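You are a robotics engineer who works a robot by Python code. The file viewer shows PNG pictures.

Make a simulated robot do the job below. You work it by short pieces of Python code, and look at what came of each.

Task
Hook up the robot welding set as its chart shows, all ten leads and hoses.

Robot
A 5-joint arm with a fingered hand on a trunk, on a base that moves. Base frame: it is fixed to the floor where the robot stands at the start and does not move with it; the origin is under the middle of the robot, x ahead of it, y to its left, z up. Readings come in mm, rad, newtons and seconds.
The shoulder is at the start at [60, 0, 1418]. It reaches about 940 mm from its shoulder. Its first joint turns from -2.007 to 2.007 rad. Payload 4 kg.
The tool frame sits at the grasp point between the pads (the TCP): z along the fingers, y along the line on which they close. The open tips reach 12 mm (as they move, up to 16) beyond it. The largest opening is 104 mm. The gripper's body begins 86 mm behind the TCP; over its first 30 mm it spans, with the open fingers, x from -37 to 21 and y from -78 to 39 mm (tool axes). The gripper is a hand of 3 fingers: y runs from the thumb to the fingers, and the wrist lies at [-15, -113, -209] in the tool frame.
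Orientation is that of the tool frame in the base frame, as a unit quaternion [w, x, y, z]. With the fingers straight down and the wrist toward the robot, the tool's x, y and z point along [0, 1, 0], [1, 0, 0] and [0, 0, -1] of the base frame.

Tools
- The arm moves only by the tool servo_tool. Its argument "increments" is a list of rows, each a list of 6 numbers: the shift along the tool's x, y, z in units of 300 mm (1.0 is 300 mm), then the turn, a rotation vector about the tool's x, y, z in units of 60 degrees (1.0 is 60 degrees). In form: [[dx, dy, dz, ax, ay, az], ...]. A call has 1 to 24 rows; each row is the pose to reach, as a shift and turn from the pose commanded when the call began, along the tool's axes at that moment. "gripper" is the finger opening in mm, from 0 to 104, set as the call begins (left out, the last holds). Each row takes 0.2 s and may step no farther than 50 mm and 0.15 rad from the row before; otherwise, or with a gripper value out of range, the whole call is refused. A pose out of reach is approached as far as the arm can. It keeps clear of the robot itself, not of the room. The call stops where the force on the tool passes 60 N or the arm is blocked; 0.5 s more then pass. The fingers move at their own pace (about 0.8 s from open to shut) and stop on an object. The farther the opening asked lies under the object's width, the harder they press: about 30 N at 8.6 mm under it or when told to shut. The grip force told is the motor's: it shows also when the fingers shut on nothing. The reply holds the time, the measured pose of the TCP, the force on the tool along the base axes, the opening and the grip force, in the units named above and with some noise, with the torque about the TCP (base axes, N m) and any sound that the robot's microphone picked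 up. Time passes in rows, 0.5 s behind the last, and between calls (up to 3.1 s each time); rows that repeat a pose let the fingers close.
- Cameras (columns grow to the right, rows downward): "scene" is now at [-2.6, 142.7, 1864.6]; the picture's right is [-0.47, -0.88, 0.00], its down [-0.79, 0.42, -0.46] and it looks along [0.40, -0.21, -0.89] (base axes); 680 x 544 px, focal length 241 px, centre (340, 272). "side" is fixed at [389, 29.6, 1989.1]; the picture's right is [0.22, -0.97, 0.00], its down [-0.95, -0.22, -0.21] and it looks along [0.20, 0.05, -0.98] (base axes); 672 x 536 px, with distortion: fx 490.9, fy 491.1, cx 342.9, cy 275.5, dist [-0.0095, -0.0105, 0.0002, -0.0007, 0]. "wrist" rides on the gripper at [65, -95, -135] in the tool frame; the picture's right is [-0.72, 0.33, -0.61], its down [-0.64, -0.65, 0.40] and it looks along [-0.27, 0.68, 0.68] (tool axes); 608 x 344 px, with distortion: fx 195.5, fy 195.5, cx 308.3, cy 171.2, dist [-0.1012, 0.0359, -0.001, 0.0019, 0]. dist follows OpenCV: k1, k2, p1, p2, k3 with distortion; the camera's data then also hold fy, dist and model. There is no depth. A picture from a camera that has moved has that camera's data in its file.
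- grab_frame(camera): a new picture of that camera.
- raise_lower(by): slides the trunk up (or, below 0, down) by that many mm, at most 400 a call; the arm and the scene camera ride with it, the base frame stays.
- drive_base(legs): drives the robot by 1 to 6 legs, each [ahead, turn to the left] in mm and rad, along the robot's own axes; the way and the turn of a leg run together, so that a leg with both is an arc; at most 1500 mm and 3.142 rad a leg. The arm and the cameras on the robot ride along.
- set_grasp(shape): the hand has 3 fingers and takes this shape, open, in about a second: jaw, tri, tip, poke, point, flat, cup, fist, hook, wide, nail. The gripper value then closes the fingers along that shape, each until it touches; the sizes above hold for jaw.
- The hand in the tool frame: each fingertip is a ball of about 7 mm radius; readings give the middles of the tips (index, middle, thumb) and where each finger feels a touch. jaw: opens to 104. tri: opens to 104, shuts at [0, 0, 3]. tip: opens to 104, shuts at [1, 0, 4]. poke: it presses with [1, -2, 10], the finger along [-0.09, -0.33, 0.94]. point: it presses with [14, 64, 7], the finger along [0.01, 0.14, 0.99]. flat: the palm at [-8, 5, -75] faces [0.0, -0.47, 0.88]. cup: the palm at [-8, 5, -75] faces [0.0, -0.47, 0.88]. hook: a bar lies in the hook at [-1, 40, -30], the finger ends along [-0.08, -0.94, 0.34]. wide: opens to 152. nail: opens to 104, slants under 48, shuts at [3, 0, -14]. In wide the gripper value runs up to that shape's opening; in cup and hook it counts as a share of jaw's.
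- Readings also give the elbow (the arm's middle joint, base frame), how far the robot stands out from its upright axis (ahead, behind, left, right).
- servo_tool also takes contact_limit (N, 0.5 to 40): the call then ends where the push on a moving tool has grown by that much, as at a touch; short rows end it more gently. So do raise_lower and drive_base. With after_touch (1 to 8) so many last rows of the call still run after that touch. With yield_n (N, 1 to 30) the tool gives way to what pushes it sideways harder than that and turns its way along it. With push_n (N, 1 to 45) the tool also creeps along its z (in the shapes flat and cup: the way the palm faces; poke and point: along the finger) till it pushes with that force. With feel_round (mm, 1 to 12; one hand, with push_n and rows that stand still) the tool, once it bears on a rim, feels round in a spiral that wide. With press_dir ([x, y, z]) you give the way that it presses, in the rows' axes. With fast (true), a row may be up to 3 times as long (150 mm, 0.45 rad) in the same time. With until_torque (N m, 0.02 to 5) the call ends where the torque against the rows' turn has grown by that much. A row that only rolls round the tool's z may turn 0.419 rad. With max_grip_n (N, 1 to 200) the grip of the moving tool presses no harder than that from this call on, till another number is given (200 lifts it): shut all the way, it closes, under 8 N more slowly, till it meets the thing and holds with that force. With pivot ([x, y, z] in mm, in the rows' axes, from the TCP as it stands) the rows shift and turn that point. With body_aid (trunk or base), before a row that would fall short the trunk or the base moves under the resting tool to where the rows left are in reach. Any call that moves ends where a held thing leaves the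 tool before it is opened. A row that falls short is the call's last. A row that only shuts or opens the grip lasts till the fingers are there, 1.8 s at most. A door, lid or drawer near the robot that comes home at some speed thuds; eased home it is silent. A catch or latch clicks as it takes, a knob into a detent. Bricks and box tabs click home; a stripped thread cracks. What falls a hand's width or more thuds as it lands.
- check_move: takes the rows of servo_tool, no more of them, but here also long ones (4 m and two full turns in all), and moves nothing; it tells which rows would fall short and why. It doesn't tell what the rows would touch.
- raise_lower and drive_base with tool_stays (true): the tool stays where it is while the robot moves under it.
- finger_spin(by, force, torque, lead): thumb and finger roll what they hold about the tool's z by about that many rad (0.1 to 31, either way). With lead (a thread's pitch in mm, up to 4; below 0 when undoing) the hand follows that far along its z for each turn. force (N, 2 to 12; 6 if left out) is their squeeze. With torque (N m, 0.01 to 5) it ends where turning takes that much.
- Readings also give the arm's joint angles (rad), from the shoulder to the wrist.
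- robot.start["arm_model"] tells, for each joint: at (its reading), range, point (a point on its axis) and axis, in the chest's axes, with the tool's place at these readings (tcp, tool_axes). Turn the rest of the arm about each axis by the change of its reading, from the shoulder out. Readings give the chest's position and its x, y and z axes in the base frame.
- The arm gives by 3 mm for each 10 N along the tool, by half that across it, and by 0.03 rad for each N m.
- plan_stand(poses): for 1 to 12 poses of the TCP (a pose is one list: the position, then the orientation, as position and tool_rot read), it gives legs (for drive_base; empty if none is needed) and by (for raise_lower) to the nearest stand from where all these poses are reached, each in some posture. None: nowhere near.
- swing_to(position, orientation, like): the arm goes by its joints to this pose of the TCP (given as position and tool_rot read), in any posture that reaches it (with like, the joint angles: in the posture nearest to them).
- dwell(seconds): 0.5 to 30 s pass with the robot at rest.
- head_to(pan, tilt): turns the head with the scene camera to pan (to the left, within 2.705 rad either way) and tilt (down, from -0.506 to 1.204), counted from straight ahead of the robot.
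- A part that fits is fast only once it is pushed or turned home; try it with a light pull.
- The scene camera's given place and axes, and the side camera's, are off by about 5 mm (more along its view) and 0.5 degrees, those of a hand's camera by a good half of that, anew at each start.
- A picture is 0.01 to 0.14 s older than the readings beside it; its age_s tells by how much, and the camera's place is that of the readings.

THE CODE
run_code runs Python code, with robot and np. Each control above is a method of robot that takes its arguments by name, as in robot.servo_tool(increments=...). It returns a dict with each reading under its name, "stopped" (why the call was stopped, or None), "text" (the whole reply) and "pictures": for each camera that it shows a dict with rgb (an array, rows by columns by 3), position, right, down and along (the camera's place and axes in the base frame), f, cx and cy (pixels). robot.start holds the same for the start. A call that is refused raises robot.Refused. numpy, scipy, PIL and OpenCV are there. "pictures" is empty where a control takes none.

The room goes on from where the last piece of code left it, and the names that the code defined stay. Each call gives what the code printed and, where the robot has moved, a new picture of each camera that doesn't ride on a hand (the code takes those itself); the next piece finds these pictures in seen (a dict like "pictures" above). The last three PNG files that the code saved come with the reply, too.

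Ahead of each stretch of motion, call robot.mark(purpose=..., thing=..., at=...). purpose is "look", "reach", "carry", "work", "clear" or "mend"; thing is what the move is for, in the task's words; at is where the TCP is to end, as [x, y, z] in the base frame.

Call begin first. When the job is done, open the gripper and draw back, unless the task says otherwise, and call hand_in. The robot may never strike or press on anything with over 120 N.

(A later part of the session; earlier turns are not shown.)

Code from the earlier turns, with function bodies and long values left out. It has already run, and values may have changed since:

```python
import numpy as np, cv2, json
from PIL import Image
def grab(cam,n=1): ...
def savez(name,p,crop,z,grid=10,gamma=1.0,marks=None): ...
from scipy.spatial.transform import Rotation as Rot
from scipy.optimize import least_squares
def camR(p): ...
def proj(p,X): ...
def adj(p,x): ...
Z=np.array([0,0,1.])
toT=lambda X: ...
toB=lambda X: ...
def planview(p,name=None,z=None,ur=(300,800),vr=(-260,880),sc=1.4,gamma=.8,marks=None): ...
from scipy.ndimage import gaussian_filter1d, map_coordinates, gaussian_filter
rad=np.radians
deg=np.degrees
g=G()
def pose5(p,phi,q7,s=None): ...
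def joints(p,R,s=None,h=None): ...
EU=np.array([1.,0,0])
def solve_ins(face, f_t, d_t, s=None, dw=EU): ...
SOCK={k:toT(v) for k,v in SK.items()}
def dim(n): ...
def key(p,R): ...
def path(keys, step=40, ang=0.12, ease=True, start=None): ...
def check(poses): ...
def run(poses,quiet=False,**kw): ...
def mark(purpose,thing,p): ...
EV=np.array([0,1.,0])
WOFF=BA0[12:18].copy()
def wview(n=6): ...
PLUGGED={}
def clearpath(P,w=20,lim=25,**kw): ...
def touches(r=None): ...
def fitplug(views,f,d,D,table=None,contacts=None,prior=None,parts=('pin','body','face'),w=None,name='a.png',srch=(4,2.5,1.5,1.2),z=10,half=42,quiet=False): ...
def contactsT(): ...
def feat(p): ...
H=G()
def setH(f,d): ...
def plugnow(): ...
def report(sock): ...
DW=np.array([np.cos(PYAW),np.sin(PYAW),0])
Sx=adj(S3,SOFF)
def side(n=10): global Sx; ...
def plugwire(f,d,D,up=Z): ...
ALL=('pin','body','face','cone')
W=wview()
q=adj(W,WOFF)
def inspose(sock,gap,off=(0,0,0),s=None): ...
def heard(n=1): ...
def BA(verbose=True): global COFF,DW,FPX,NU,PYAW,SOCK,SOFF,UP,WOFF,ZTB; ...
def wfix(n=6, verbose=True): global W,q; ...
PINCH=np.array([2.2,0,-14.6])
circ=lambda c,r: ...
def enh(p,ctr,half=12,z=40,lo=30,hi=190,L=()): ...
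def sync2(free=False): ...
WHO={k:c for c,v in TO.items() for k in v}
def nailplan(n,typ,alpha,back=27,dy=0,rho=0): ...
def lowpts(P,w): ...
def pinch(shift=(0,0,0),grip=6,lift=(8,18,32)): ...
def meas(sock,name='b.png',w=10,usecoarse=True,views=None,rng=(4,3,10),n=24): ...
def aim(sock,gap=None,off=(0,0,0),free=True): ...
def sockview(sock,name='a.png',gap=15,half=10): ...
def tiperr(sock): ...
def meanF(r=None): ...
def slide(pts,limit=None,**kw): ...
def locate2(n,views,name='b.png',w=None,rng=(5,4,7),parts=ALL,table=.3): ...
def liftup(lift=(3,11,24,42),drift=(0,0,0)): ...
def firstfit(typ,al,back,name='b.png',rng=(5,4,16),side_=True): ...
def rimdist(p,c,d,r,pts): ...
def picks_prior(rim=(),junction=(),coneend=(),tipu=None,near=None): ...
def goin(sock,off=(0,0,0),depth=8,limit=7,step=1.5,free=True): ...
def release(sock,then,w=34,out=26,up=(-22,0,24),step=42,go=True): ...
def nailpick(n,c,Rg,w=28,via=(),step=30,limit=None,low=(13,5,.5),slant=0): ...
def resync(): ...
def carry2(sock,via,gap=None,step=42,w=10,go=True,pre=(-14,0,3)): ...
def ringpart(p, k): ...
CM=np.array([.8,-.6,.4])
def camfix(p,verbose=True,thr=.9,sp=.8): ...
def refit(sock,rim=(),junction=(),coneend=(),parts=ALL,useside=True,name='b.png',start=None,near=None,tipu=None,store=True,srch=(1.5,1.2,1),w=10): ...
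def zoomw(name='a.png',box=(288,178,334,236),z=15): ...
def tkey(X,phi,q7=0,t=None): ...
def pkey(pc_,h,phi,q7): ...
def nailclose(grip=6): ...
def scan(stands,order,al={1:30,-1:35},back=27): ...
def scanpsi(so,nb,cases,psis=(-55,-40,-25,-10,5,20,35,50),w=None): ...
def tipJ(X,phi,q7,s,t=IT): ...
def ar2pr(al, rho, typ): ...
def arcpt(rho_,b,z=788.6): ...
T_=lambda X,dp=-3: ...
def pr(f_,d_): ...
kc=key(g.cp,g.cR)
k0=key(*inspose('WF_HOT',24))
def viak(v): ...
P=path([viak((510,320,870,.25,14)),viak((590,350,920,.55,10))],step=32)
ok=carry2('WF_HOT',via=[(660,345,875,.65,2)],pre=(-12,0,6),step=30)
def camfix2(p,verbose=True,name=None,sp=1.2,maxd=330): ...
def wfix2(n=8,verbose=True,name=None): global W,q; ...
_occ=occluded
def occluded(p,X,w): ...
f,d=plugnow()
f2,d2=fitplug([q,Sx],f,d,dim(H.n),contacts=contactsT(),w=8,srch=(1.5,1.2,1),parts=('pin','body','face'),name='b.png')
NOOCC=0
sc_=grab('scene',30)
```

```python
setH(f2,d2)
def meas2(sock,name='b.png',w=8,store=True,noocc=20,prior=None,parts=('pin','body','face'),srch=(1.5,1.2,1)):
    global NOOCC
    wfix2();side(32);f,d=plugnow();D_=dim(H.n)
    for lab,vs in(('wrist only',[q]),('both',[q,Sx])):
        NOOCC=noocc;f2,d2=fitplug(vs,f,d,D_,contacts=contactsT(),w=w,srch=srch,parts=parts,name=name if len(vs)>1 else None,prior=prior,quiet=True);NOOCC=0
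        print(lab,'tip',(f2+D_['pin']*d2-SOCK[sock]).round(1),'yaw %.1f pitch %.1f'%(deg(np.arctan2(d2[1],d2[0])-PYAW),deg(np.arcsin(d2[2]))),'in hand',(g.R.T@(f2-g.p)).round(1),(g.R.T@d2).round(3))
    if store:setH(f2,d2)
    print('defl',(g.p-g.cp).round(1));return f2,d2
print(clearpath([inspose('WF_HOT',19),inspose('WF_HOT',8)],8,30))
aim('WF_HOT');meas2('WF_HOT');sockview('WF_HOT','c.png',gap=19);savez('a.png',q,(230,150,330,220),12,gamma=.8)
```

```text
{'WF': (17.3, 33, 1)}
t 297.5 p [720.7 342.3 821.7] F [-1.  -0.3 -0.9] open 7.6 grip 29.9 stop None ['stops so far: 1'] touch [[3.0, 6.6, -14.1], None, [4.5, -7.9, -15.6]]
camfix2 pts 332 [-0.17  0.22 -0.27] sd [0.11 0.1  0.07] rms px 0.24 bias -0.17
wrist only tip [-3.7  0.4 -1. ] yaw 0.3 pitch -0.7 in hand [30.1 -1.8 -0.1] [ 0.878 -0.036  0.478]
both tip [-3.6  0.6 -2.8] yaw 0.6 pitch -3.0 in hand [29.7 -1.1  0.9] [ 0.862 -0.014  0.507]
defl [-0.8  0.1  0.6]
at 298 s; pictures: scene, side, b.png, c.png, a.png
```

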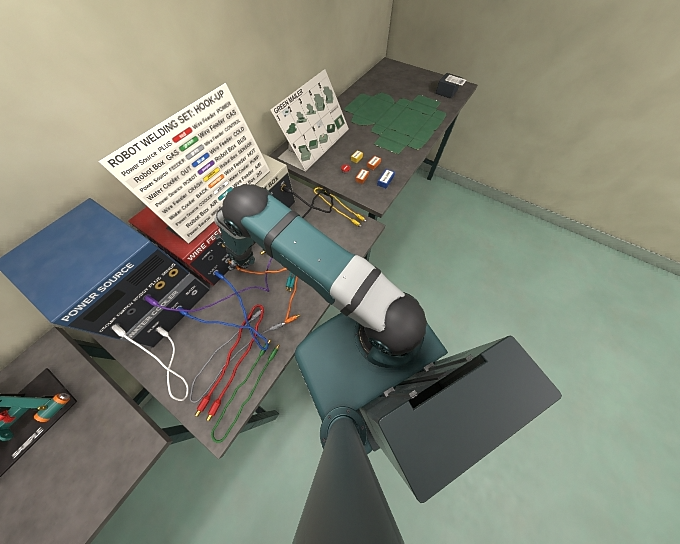

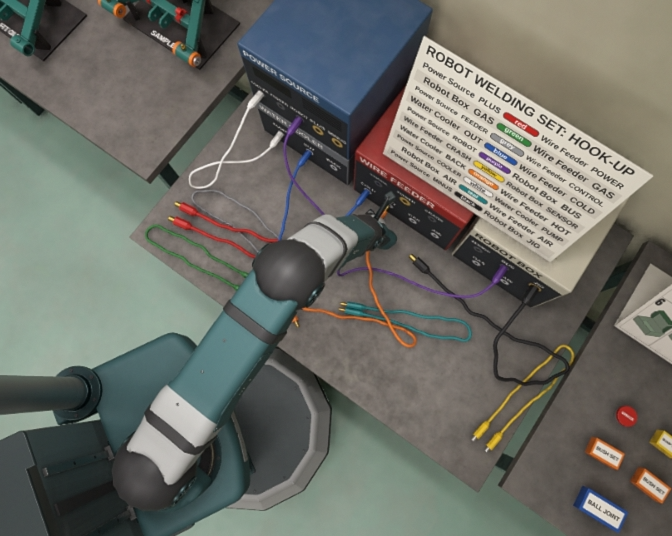

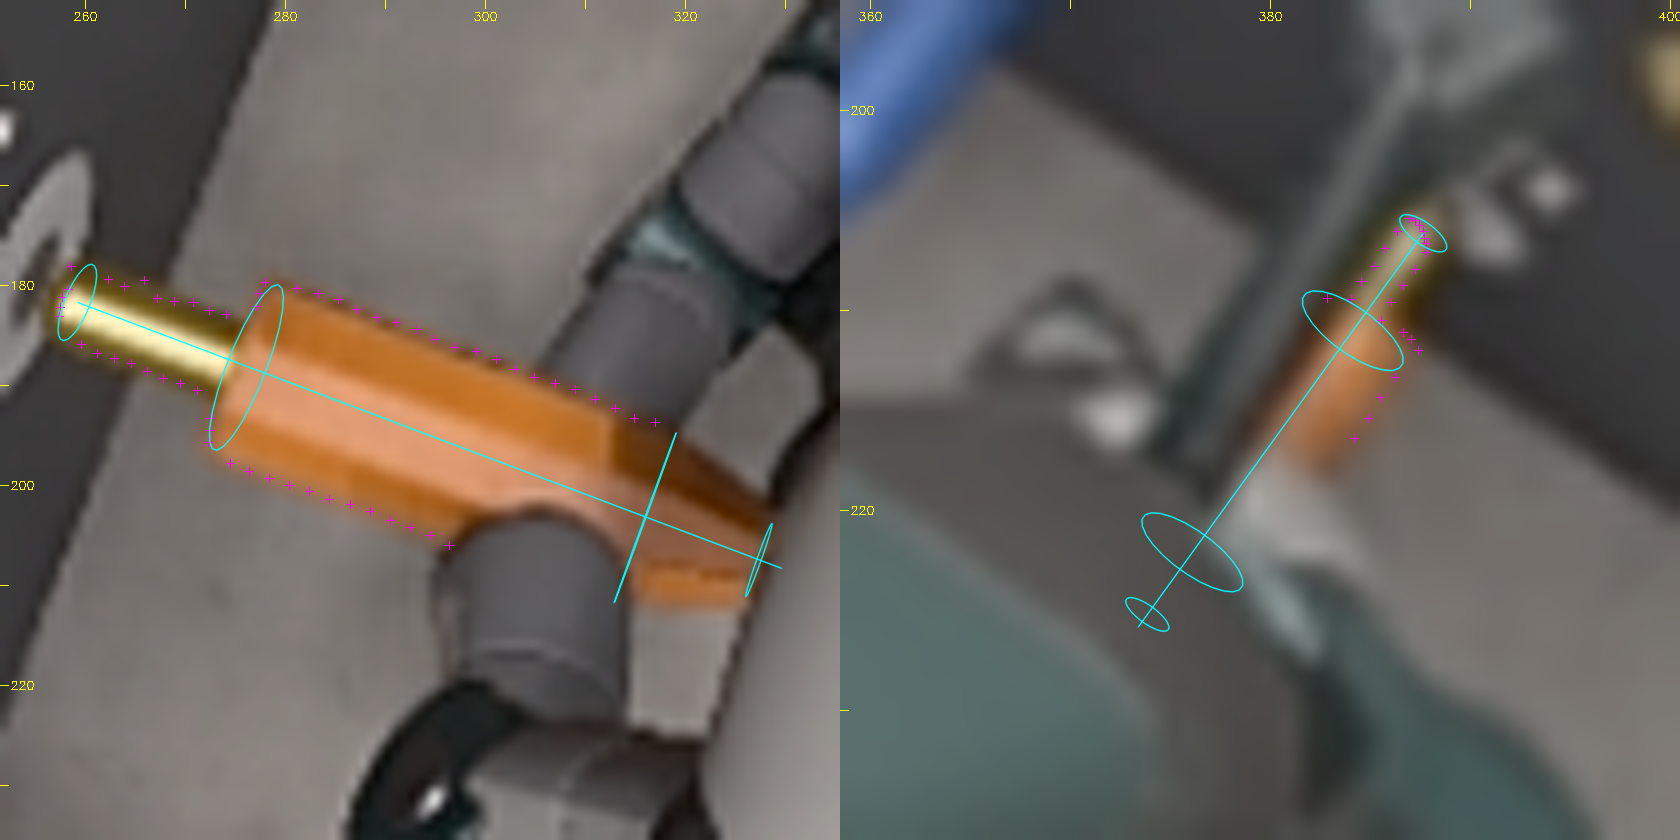

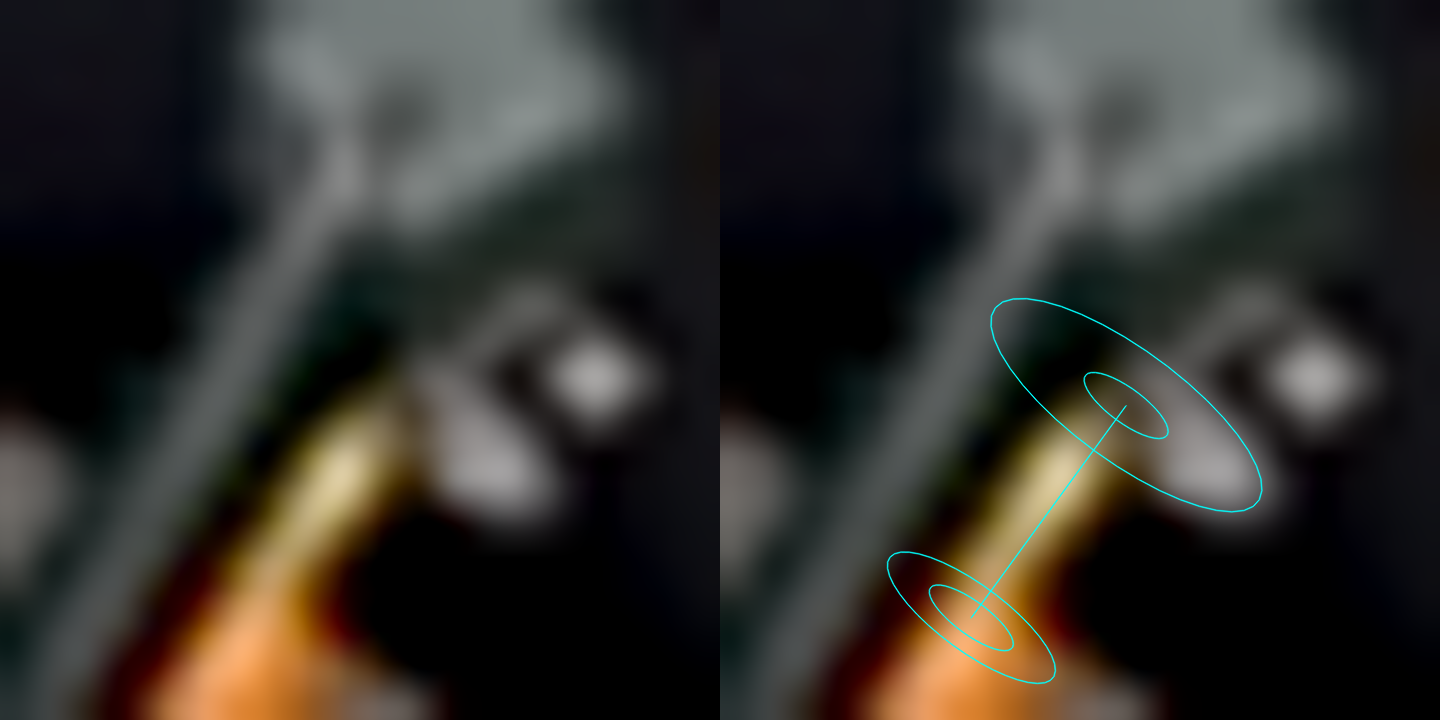

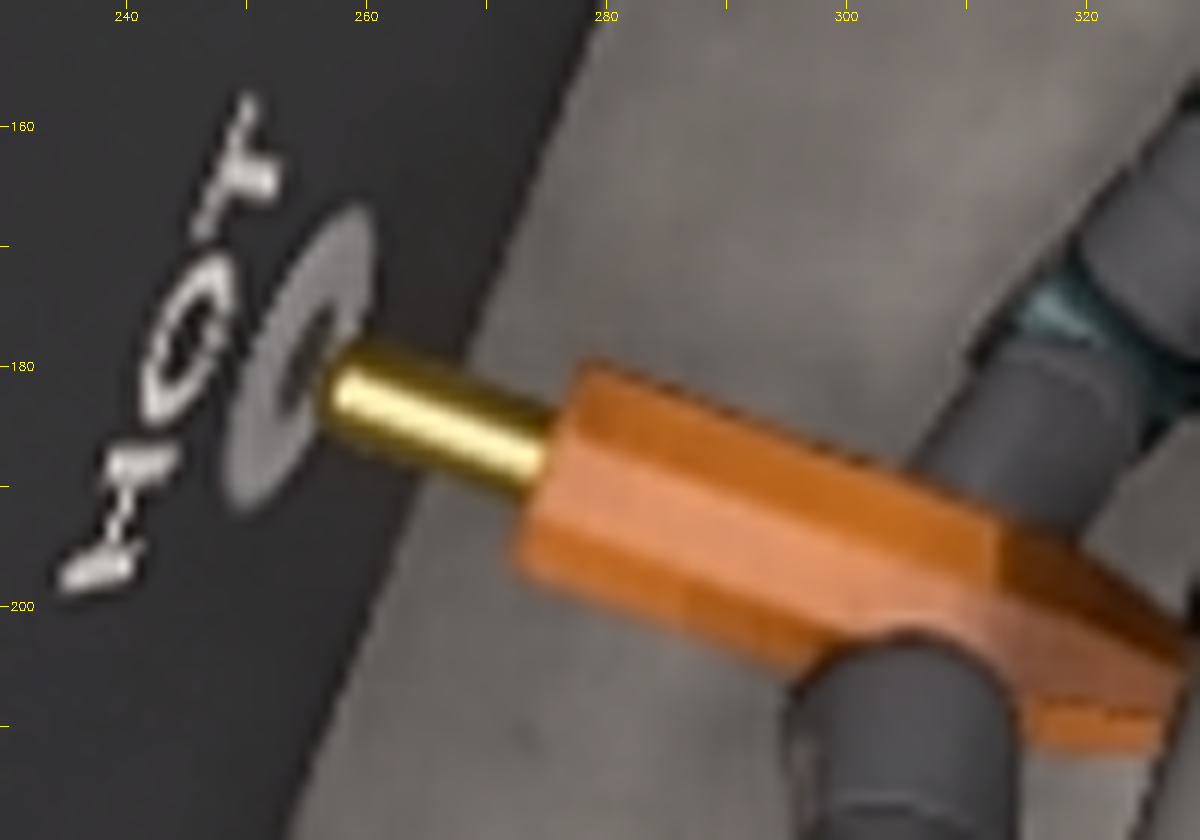

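```python
H.f=np.array([30.2,-1.9,-0.3]);H.d=np.array([0.880,-0.037,0.474]);H.d/=np.linalg.norm(H.d);report('WF_HOT')
_wfix1=wfix
def wfix(n=6,verbose=True):
    # near the panel the ring edges register best; farther off, rings and labels
    return wfix2(max(n,6),verbose) if g.p[0]>680 and g.R[2,0]>0 else _wfix1(n,verbose)
r=goin('WF_HOT',depth=8,limit=7)
savez('a.png',q,(230,150,330,220),12,gamma=.8)
```

```text
tip-socket [-3.7  0.3 -0.6] face gap 19.7 yaw 0.2 pitch -0.5
t 299.8 p [726.2 341.3 822.2] F [-2.3 -1.  -0.7] open 7.6 grip 30.3 stop stopped in row 7: the force on the tool changed by as much as was asked; the commanded pose now lies on the row's line, as far along as the tool got ['stops so far: 1'] touch [[3.3, 6.5, -13.6], None, [3.7, -7.8, -15.7]]
tip-socket [ 0.8 -0.2 -0.6] face gap 15.2 yaw -0.1 pitch -0.3
defl [-0.4  0.  -0.1] []
at 300 s; pictures: scene, side, a.png
```

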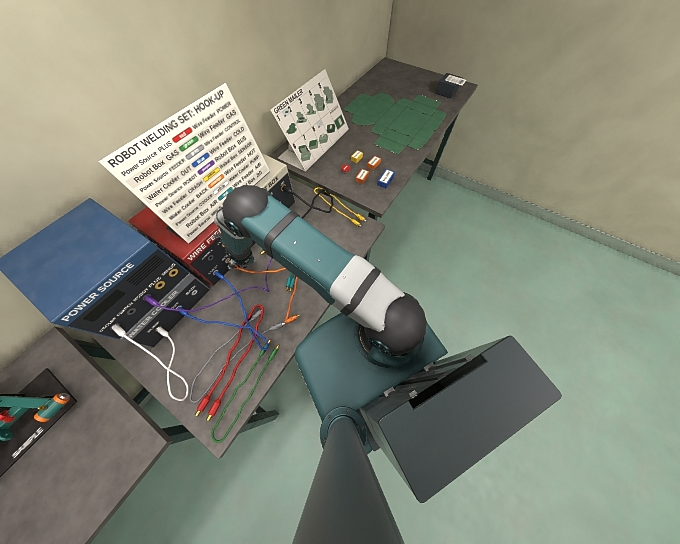

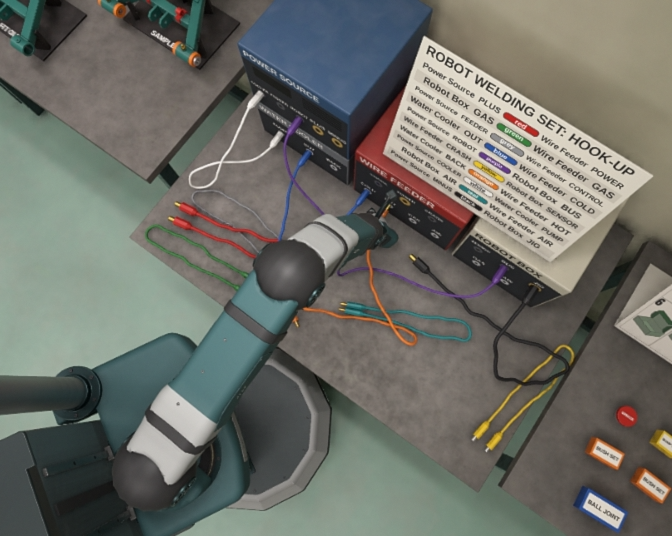

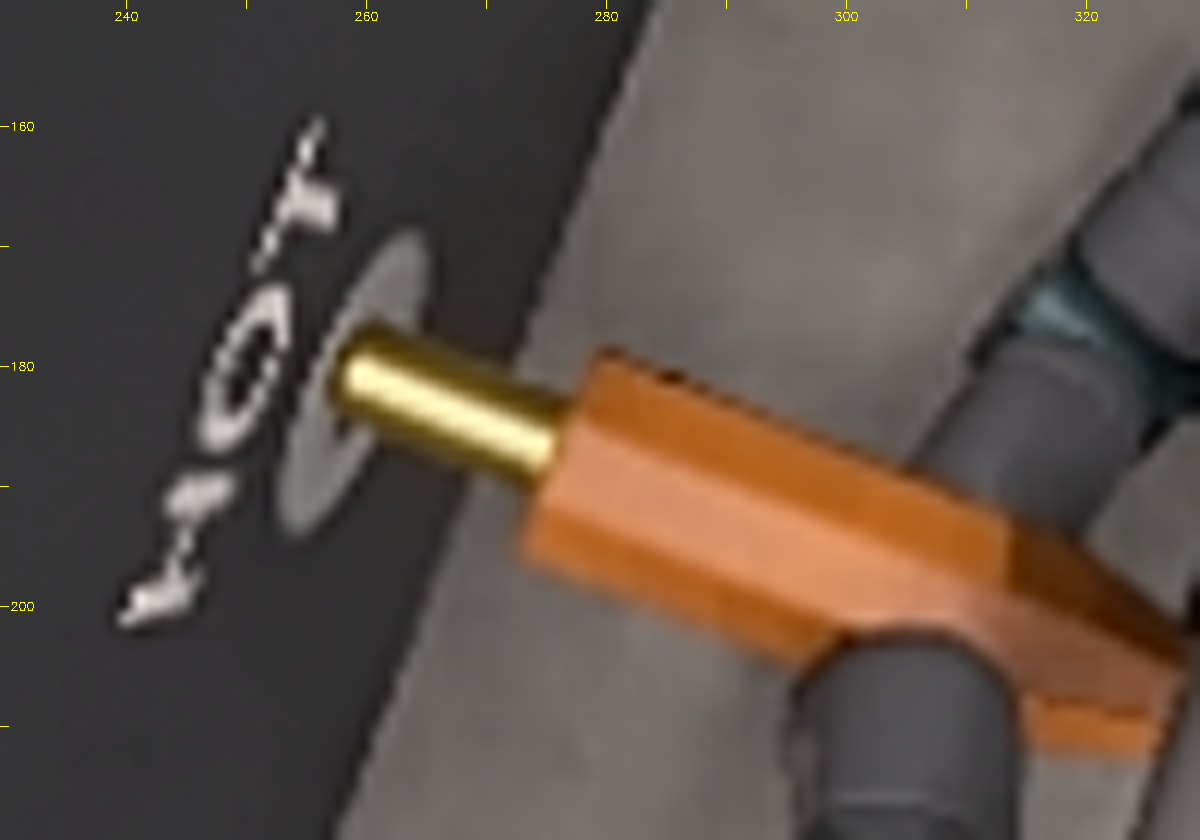

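```python
wfix2(24)
def ringview(sock,name='a.png',half=13,z=30,offs=((0,0),)):
    S=SOCK[sock];D_=dim(WHO[sock]);c_=proj(q,toB(S))
    im1=enh(q,c_,half,z,lo=20,hi=230);im2=enh(q,c_,half,z,lo=20,hi=230,L=[circ(S,D_['ring'])]+[circ(S+EV*a+Z*b,D_['pr']) for a,b in offs])
    Image.fromarray(np.hstack([im1,im2])).save(name)
ringview('WF_HOT')
def panelprof(sock,dvs=(-7,-1.3,7),zs=np.arange(-16,20.1,2)):
    S=SOCK[sock];print('z   ',' '.join('%4d'%z_ for z_ in zs))
    for dv in dvs:
        uv=proj(q,toB(S+EV*dv+zs[:,None]*Z));I=np.stack([map_coordinates(q['fl'][...,c],[uv[:,1],uv[:,0]],order=3) for c in range(3)],-1)
        print('B%4.1f'%dv,' '.join('%4d'%x for x in I[:,2]));print('R    ',' '.join('%4d'%x for x in I[:,0]))
panelprof('WF_HOT');panelprof('WF_GAS',(0,))
meas2('WF_HOT',store=False)
```

```text
camfix2 pts 332 [0.34 1.38 0.28] sd [0.11 0.12 0.07] rms px 0.25 bias -0.12
z     -16  -14  -12  -10   -8   -6   -4   -2    0    2    4    6    8   10   12   14   16   18   20
B-7.0   25   23   24   36   58   76   83   84   85   88   94   98   71   34   25   30   32   33   32
R       28   27   28   39   62   81   88   90   90   93   99  102   74   37   27   31   33   34   33
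B-1.3   18   28   40   56   75   99  136  167  119   39   22   62  108  106   44   15   21   48  145
R       92  106  122  140  161  186  223  250  193   99   65   89  122  112   47   18   24   52  150
B 7.0   29   21   22   47   77  100  103   97   94   95   99  102   87   41   21   29   29   65  143
R       32   23   25   50   80  104  108  101   99   99  104  106   90   42   22   30   31   69  150
z     -16  -14  -12  -10   -8   -6   -4   -2    0    2    4    6    8   10   12   14   16   18   20
B 0.0   29   24   76  155  157  113   55   29   36   74  130  160  157  151   86   17   31   34   49
R       29   25   78  158  162  118   61   36   43   80  136  165  161  154   88   18   32   36   52
camfix2 pts 332 [0.33 1.4  0.28] sd [0.11 0.12 0.07] rms px 0.25 bias -0.12
wrist only tip [ 0.  -1.5  0.8] yaw -1.7 pitch 1.7 in hand [30.3 -1.8 -1.8] [ 0.9   -0.038  0.434]
both tip [-0.  -1.7  3. ] yaw -1.9 pitch 4.4 in hand [30.8 -2.6 -2.9] [ 0.915 -0.066  0.399]
defl [-0.5  0.1 -0.1]
at 303 s; pictures: a.png, b.png
```

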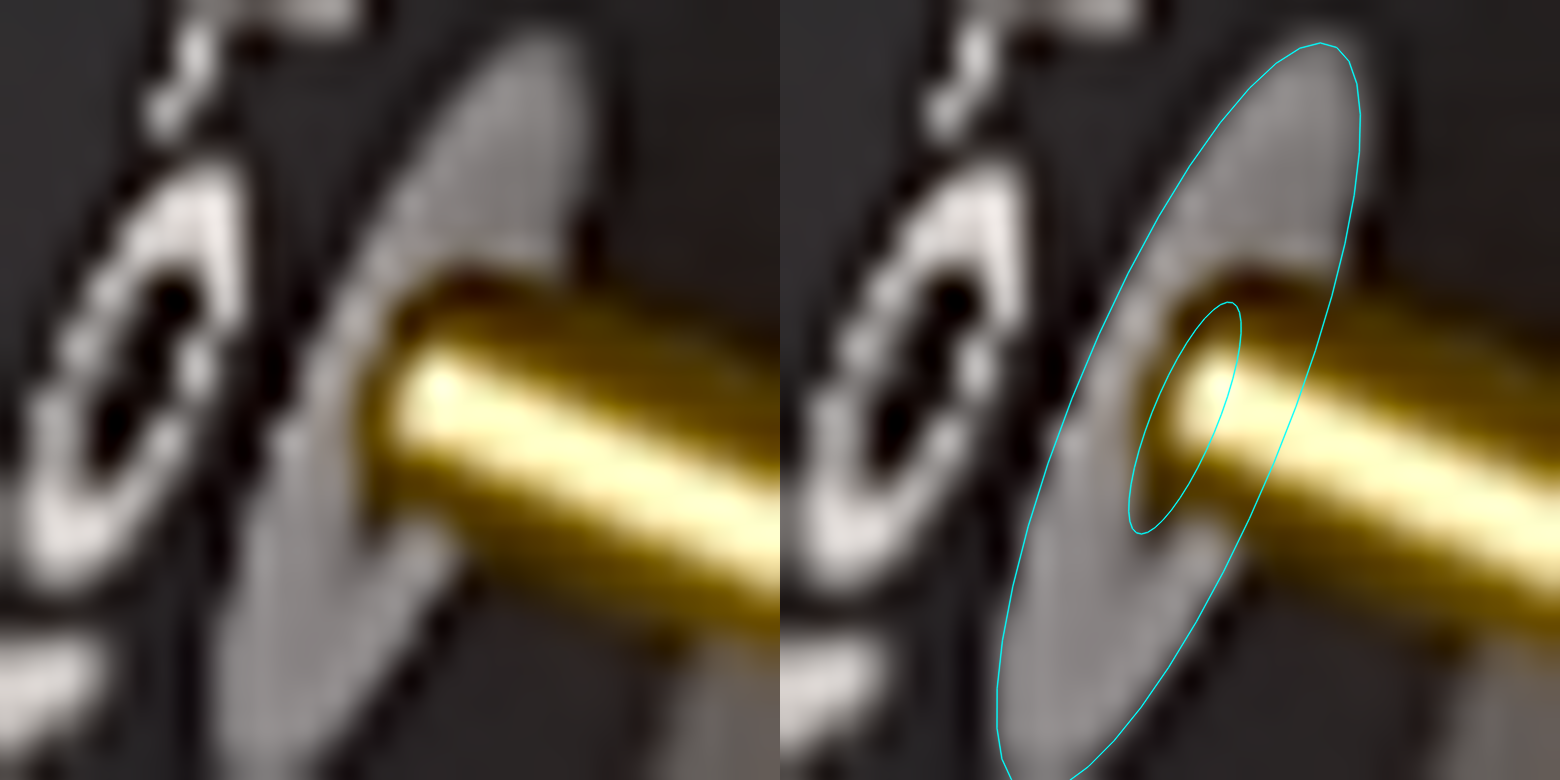

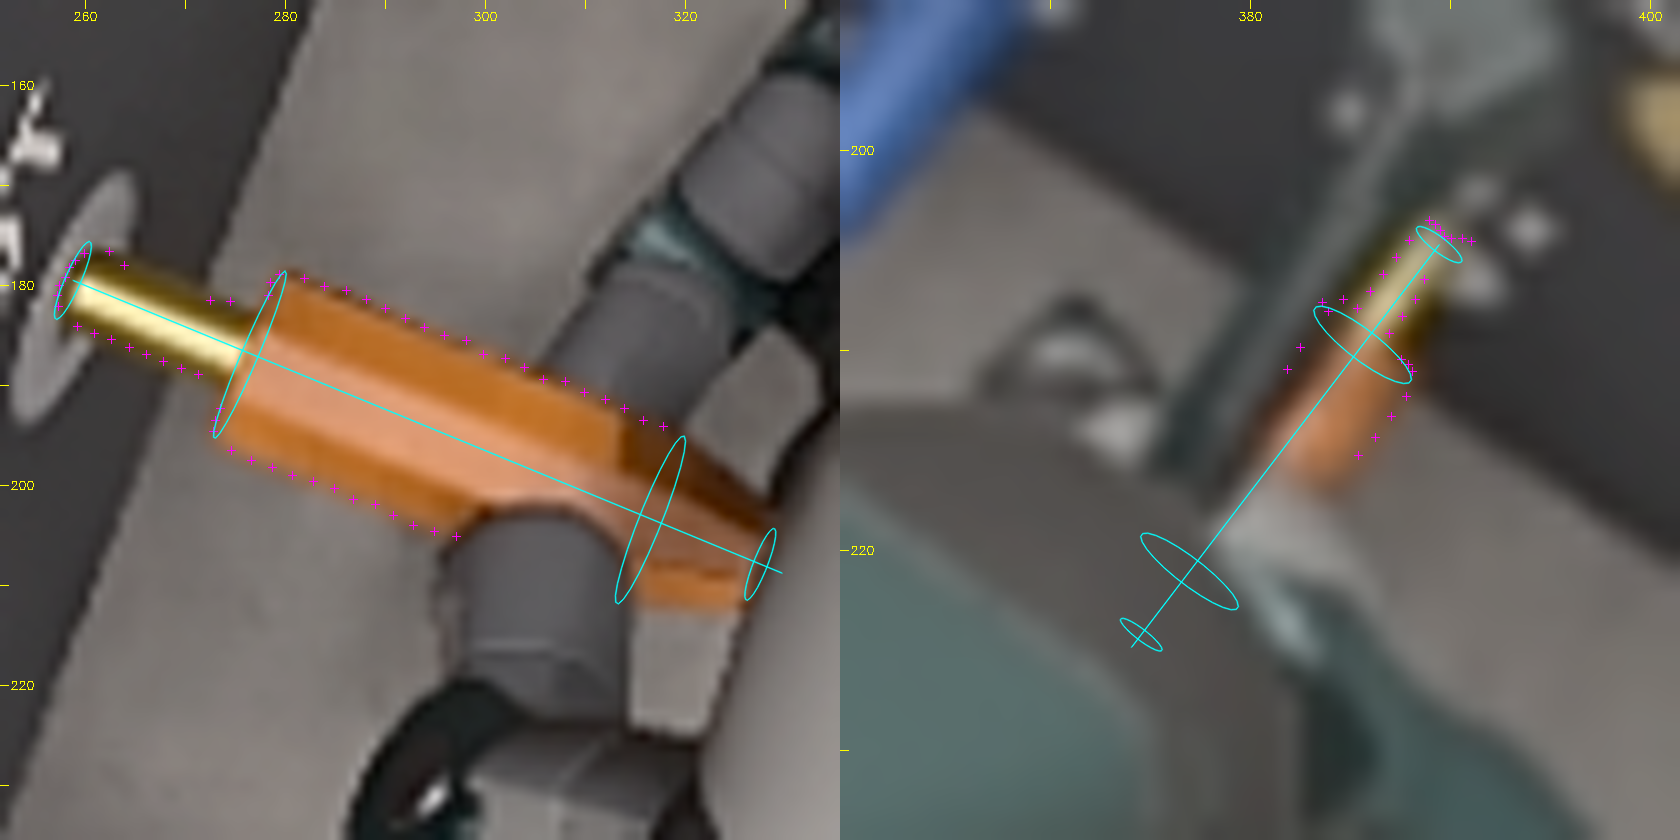

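```python
H.f=np.array([30.8,-2.6,-2.9]);H.d=np.array([0.915,-0.066,0.399]);H.d/=np.linalg.norm(H.d);report('WF_HOT')
print(clearpath([inspose('WF_HOT',16),inspose('WF_HOT',10)],8,30))
def reenter(sock,off=(0,0,0),depth=6,limit=7,backoff=.8,n=3):
    pin=dim(H.n)['pin'];off=np.array(off,float);k0=key(g.cp,g.cR);k1=key(*inspose(sock,pin+backoff,off));P=[]
    for i in range(1,n+1):
        b=i/n;a=min(1,b*2);k=k0+(k1-k0)*np.array([a,b,b,b,b]);P.append((k[:3],pose5(k[:3],k[3],k[4])))
    P+=[inspose(sock,x,off) for x in np.linspace(pin+backoff,pin-depth,int(np.ceil((backoff+depth)/1.5))+1)[1:]]
    mark('work',H.n.rstrip('12')+' lead',inspose(sock,0)[0]);r=run(P,contact_limit=limit);wfix(verbose=False);report(sock)
    if r['stopped']:sync2()
    print('defl',(g.p-g.cp).round(1),heard());return r
H.tilt=2;r=reenter('WF_HOT',depth=6.5);H.tilt=0
savez('a.png',q,(230,150,330,220),12,gamma=.8)
```

```text
tip-socket [-0.  -1.7  3.1] face gap 16.0 yaw -1.9 pitch 4.4
{'WF': (4.8, 33, 1)}
t 305.1 p [726.5 343.6 819.9] F [ 0.3 -1.3 -0.5] open 8.0 grip 29.9 stop stopped in row 8: the force on the tool changed by as much as was asked; the commanded pose now lies on the row's line, as far along as the tool got ['stops so far: 1'] touch [[3.4, 5.4, -13.8], None, [4.8, -7.7, -15.5]]
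tip-socket [ 1.1  0.3 -0.6] face gap 14.9 yaw 0.2 pitch 1.7
defl [ 0.3 -0.  -1. ] []
at 305 s; pictures: scene, side, a.png
```

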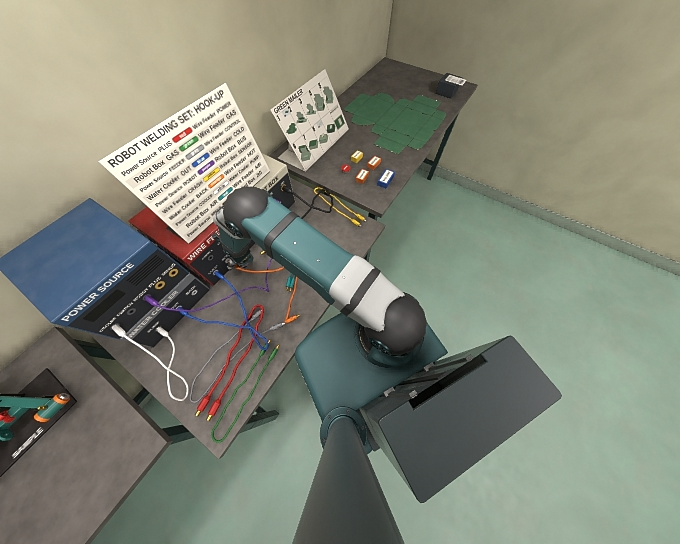

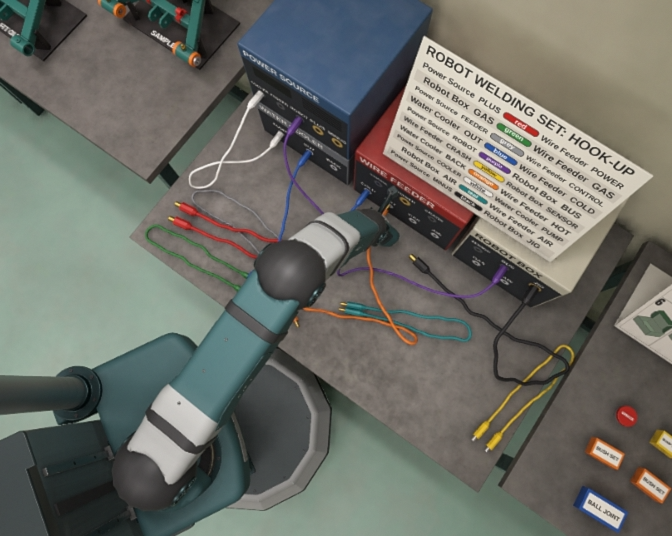

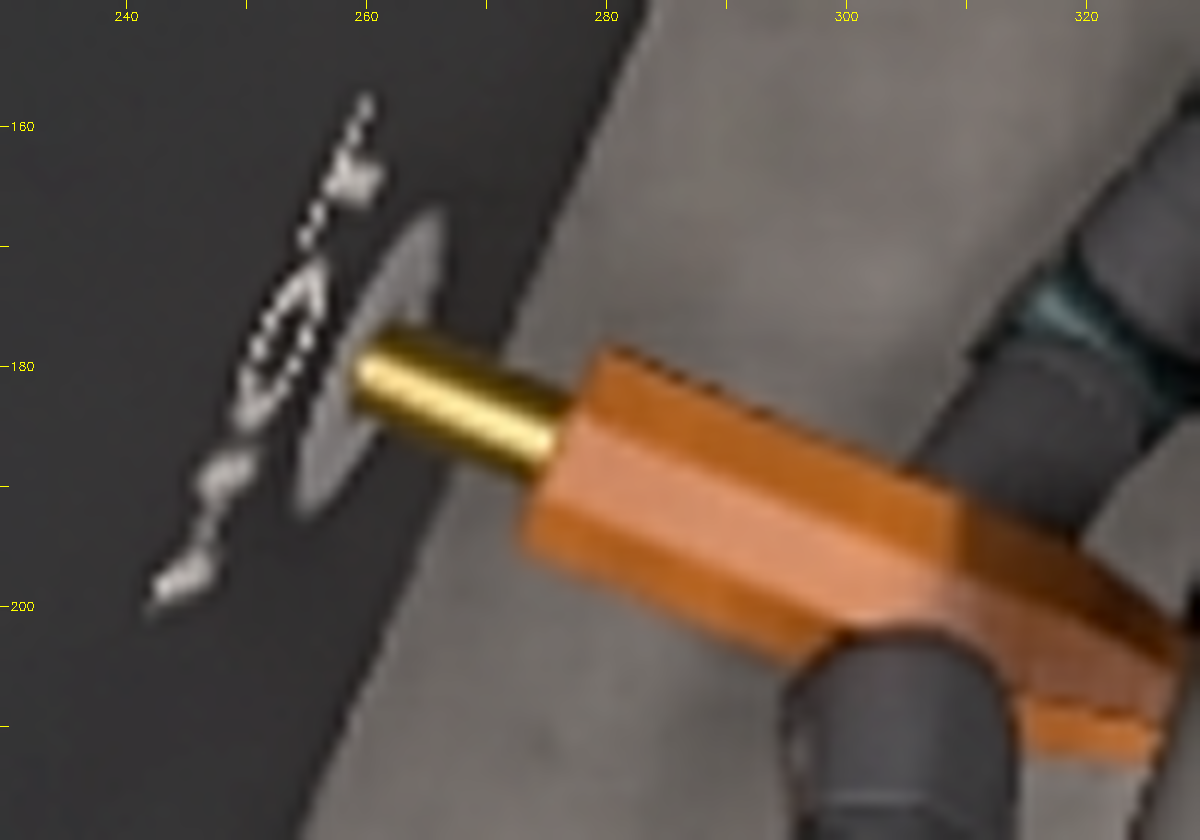

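```python
print(g.log[-1]['text'])
wfix2(24);ringview('WF_HOT');panelprof('WF_HOT',(-7,0,7))
meas2('WF_HOT',store=False);print(clearpath([(g.p,g.R)],8,30))
```

```text
t: 305.1
position: [801.6, 41.0, 819.5]
tool_rot: [-0.285, 0.883, -0.269, 0.256]
ft_force: [-0.2, -1.3, -0.5]
wrist_torque: [0.02, -0.01, 0.01]
gripper_width: 8.0
finger_force: 29.9
shape: nail
fingertips: [[2.3, 10.9, -14.1], [-7.7, -2.5, -58.4], [2.8, -12.9, -15.9]]
touch: [[3.4, 5.4, -13.8], -, [4.8, -7.7, -15.5]]
joint angles: [-0.475, 1.199, 0.0, 1.435, 0.0, 0.192, 1.852]
elbow: [512.4, 136.0, 1328.1]
joints allow a turn about the tool's z of: [0.0, 0.0]
trunk travel left (down, up): [-753.0, 237.0]
robot x, y, heading: [178.8, 312.8, -0.892]
stands out: [635.0, 286.0, 339.0, 326.0]
chest position: [172.7, 313.6, 1239.4]
chest axes: [[0.6312, -0.7756, 0.0], [0.7756, 0.6312, 0.0], [0.0, 0.0, 1.0]]
head pan, tilt: [-0.489, 1.098]
stops so far: 1
stopped in row 8: the force on the tool changed by as much as was asked; the commanded pose now lies on the row's line, as far along as the tool got
camfix2 pts 330 [ 1.28 -0.26 -0.07] sd [0.09 0.1  0.07] rms px 0.25 bias -0.13
z     -16  -14  -12  -10   -8   -6   -4   -2    0    2    4    6    8   10   12   14   16   18   20
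B-7.0   21   19   28   48   70   88   97   96   92   94  101  103   80   45   28   28   31   30   29
R       24   22   32   52   75   93  102  101   97   99  106  108   84   47   30   30   32   32   32
B 0.0    6   10   17   27   39   55   82  104   99   78   69   83  105   77   22   13   17   33   83
R       78   86   98  113  130  150  177  196  180  143  115  111  120   84   26   16   20   37   88
B 7.0   23   23   32   49   74   96  102  100   97   95   99  109   86   28   18   29   28   47  105
R       28   28   36   53   78  100  107  105  102  100  103  114   89   31   20   31   31   52  111
camfix2 pts 330 [ 1.27 -0.26 -0.07] sd [0.09 0.1  0.07] rms px 0.25 bias -0.13
wrist only tip [ 1.4  0.6 -8.3] yaw 0.1 pitch -8.1 in hand [29.7  0.3  0.8] [0.856 0.046 0.515]
both tip [ 1.9 -0.1  0.6] yaw -0.8 pitch 2.9 in hand [31.9 -3.1 -3.5] [ 0.925 -0.065  0.373]
defl [ 0.4  0.1 -1.2]
{'WF': (14.3, 33, 0)}
at 306 s; pictures: a.png, b.png
```

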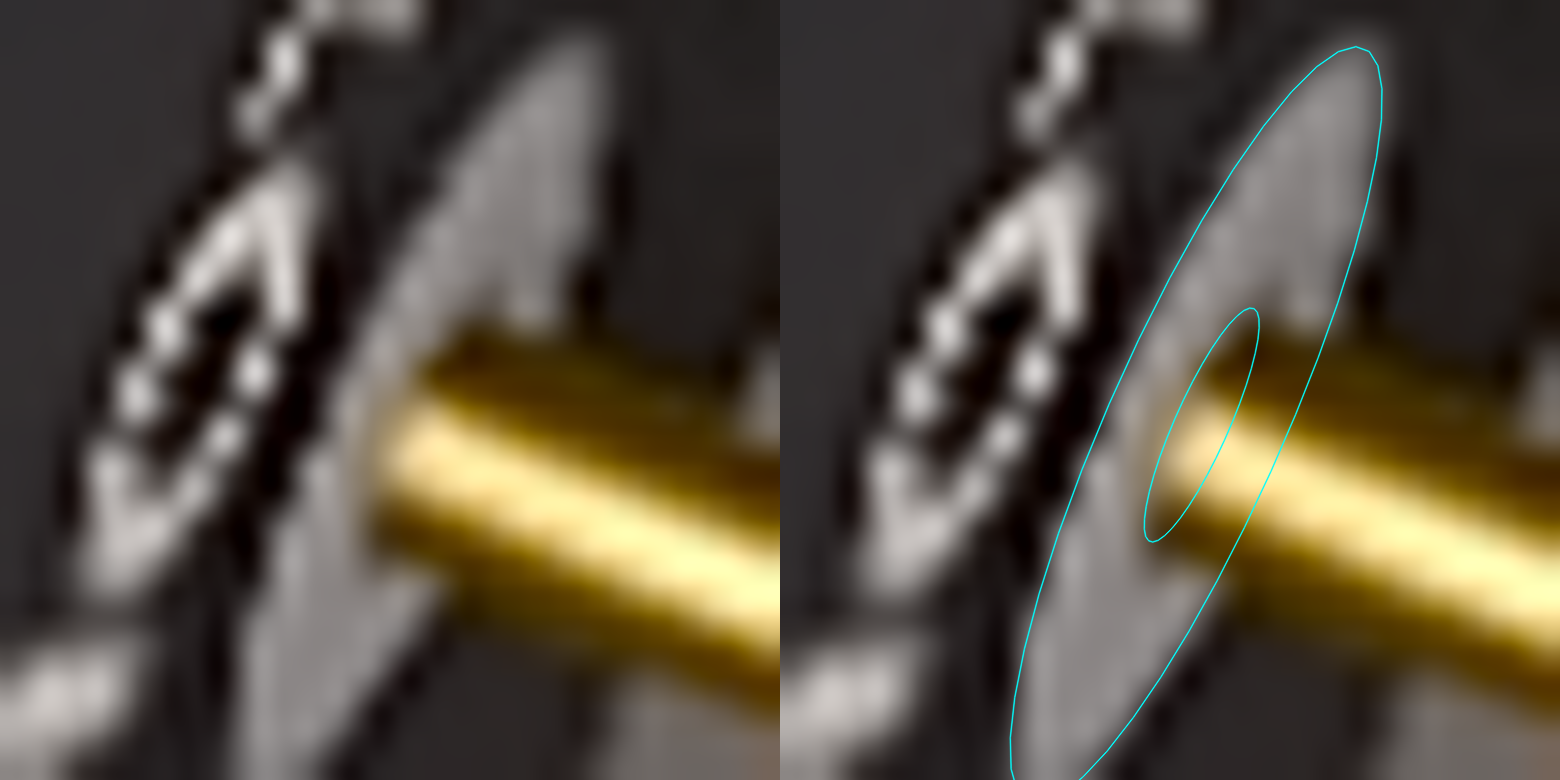

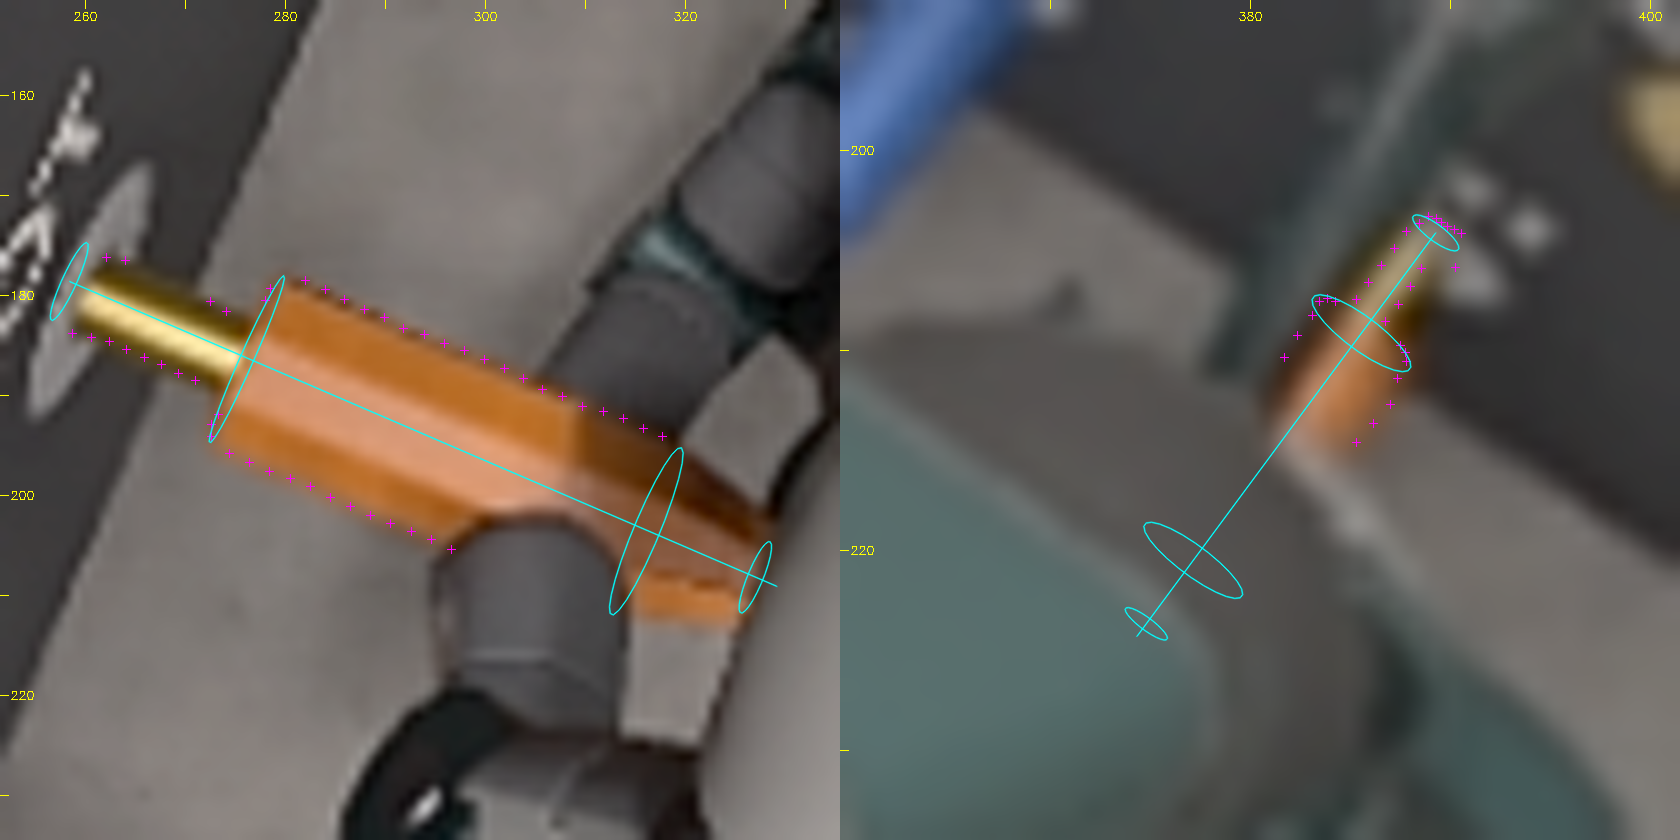

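```python
def drive_home(sock,lean=0,lean_from=4,lean_to=11,over=7.5,limit=17,step=2.6,corr=(0,0,0),go=True,w=8):
    # pinch point onto the socket's axis, then along it; the hand leans about the pinch line once the pin is lean_from mm in
    D_=dim(H.n);pc=np.mean([t for t in (touches()[0],touches()[2]) if t is not None],0);back=(H.f-pc)@H.d;pc=H.f-back*H.d
    f,d=plugnow();gap=(SOCK[sock]-f)@DW;df=(g.p-g.cp)@DW;d_in=g.cR.T@DW
    ax=np.cross(H.d,[0,0,1.]);ax/=np.linalg.norm(ax);pw0=g.cp+g.cR@pc;e=(SOCK[sock]-pw0)-((SOCK[sock]-pw0)@DW)*DW+np.array(corr,float)
    dist=gap+over+df;n=int(np.ceil(dist/step));P=[]
    for i in range(1,n+1):
        x=dist*i/n;dep=D_['pin']-gap+max(0,x+min(0,-df)-2);a=np.clip((dep-lean_from)/(lean_to-lean_from),0,1)
        d_t=Rot.from_rotvec(ax*rad(lean)*a).as_matrix()@d_in
        P.append(solve_ins(pw0+DW*x+e*min(1,i/2),pc,d_t,None,DW))
    print('gap %.1f back %.1f corr'%(gap,back),e.round(1),'rows',n,'end clear',clearpath([solve_ins(SOCK[sock]-DW*back,pc,d_t,None,DW)],w,20))
    if not go:return P
    mark('work',H.n.rstrip('12')+' lead',P[-1][0]);r=run(P,contact_limit=limit)
    if r['stopped']:sync2()
    H.d=g.R.T@DW;H.f=pc+back*H.d
    wfix(verbose=False);report(sock);print(heard(),r['wrist_torque'],r['fingertips']);return r
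H.f=np.array([31.7,-2.9,-3.2]);H.d=np.array([0.921,-0.06,0.385]);H.d/=np.linalg.norm(H.d);report('WF_HOT')
r=drive_home('WF_HOT',lean=8,lean_from=4,lean_to=12)
savez('a.png',q,(230,150,330,220),12,gamma=.8)
```

```text
tip-socket [ 1.9  0.  -0. ] face gap 14.1 yaw -0.6 pitch 2.2
gap 14.1 back 29.9 corr [ 0.  -0.4  0.5] rows 9 end clear {}
t 307.9 p [743.4 341.8 821.9] F [-12.9   0.4  -0.3] open 8.4 grip 29.7 stop None ['heard: snap', 'stops so far: 1'] touch [[4.4, 5.7, -13.7], None, [2.8, -8.5, -15.4]]
   off [-5.8 -0.8 -0.4] [-0.04  0.65  0.  ]
tip-socket [17.2  0.3 -1.4] face gap -1.2 yaw 0.0 pitch 0.0
['heard: snap'] [-0.01, -0.09, -0.07] [[4.3, 9.8, -14.8], [-7.7, -2.5, -58.4], [2.1, -12.9, -15.8]]
at 308 s; pictures: scene, side, a.png
```

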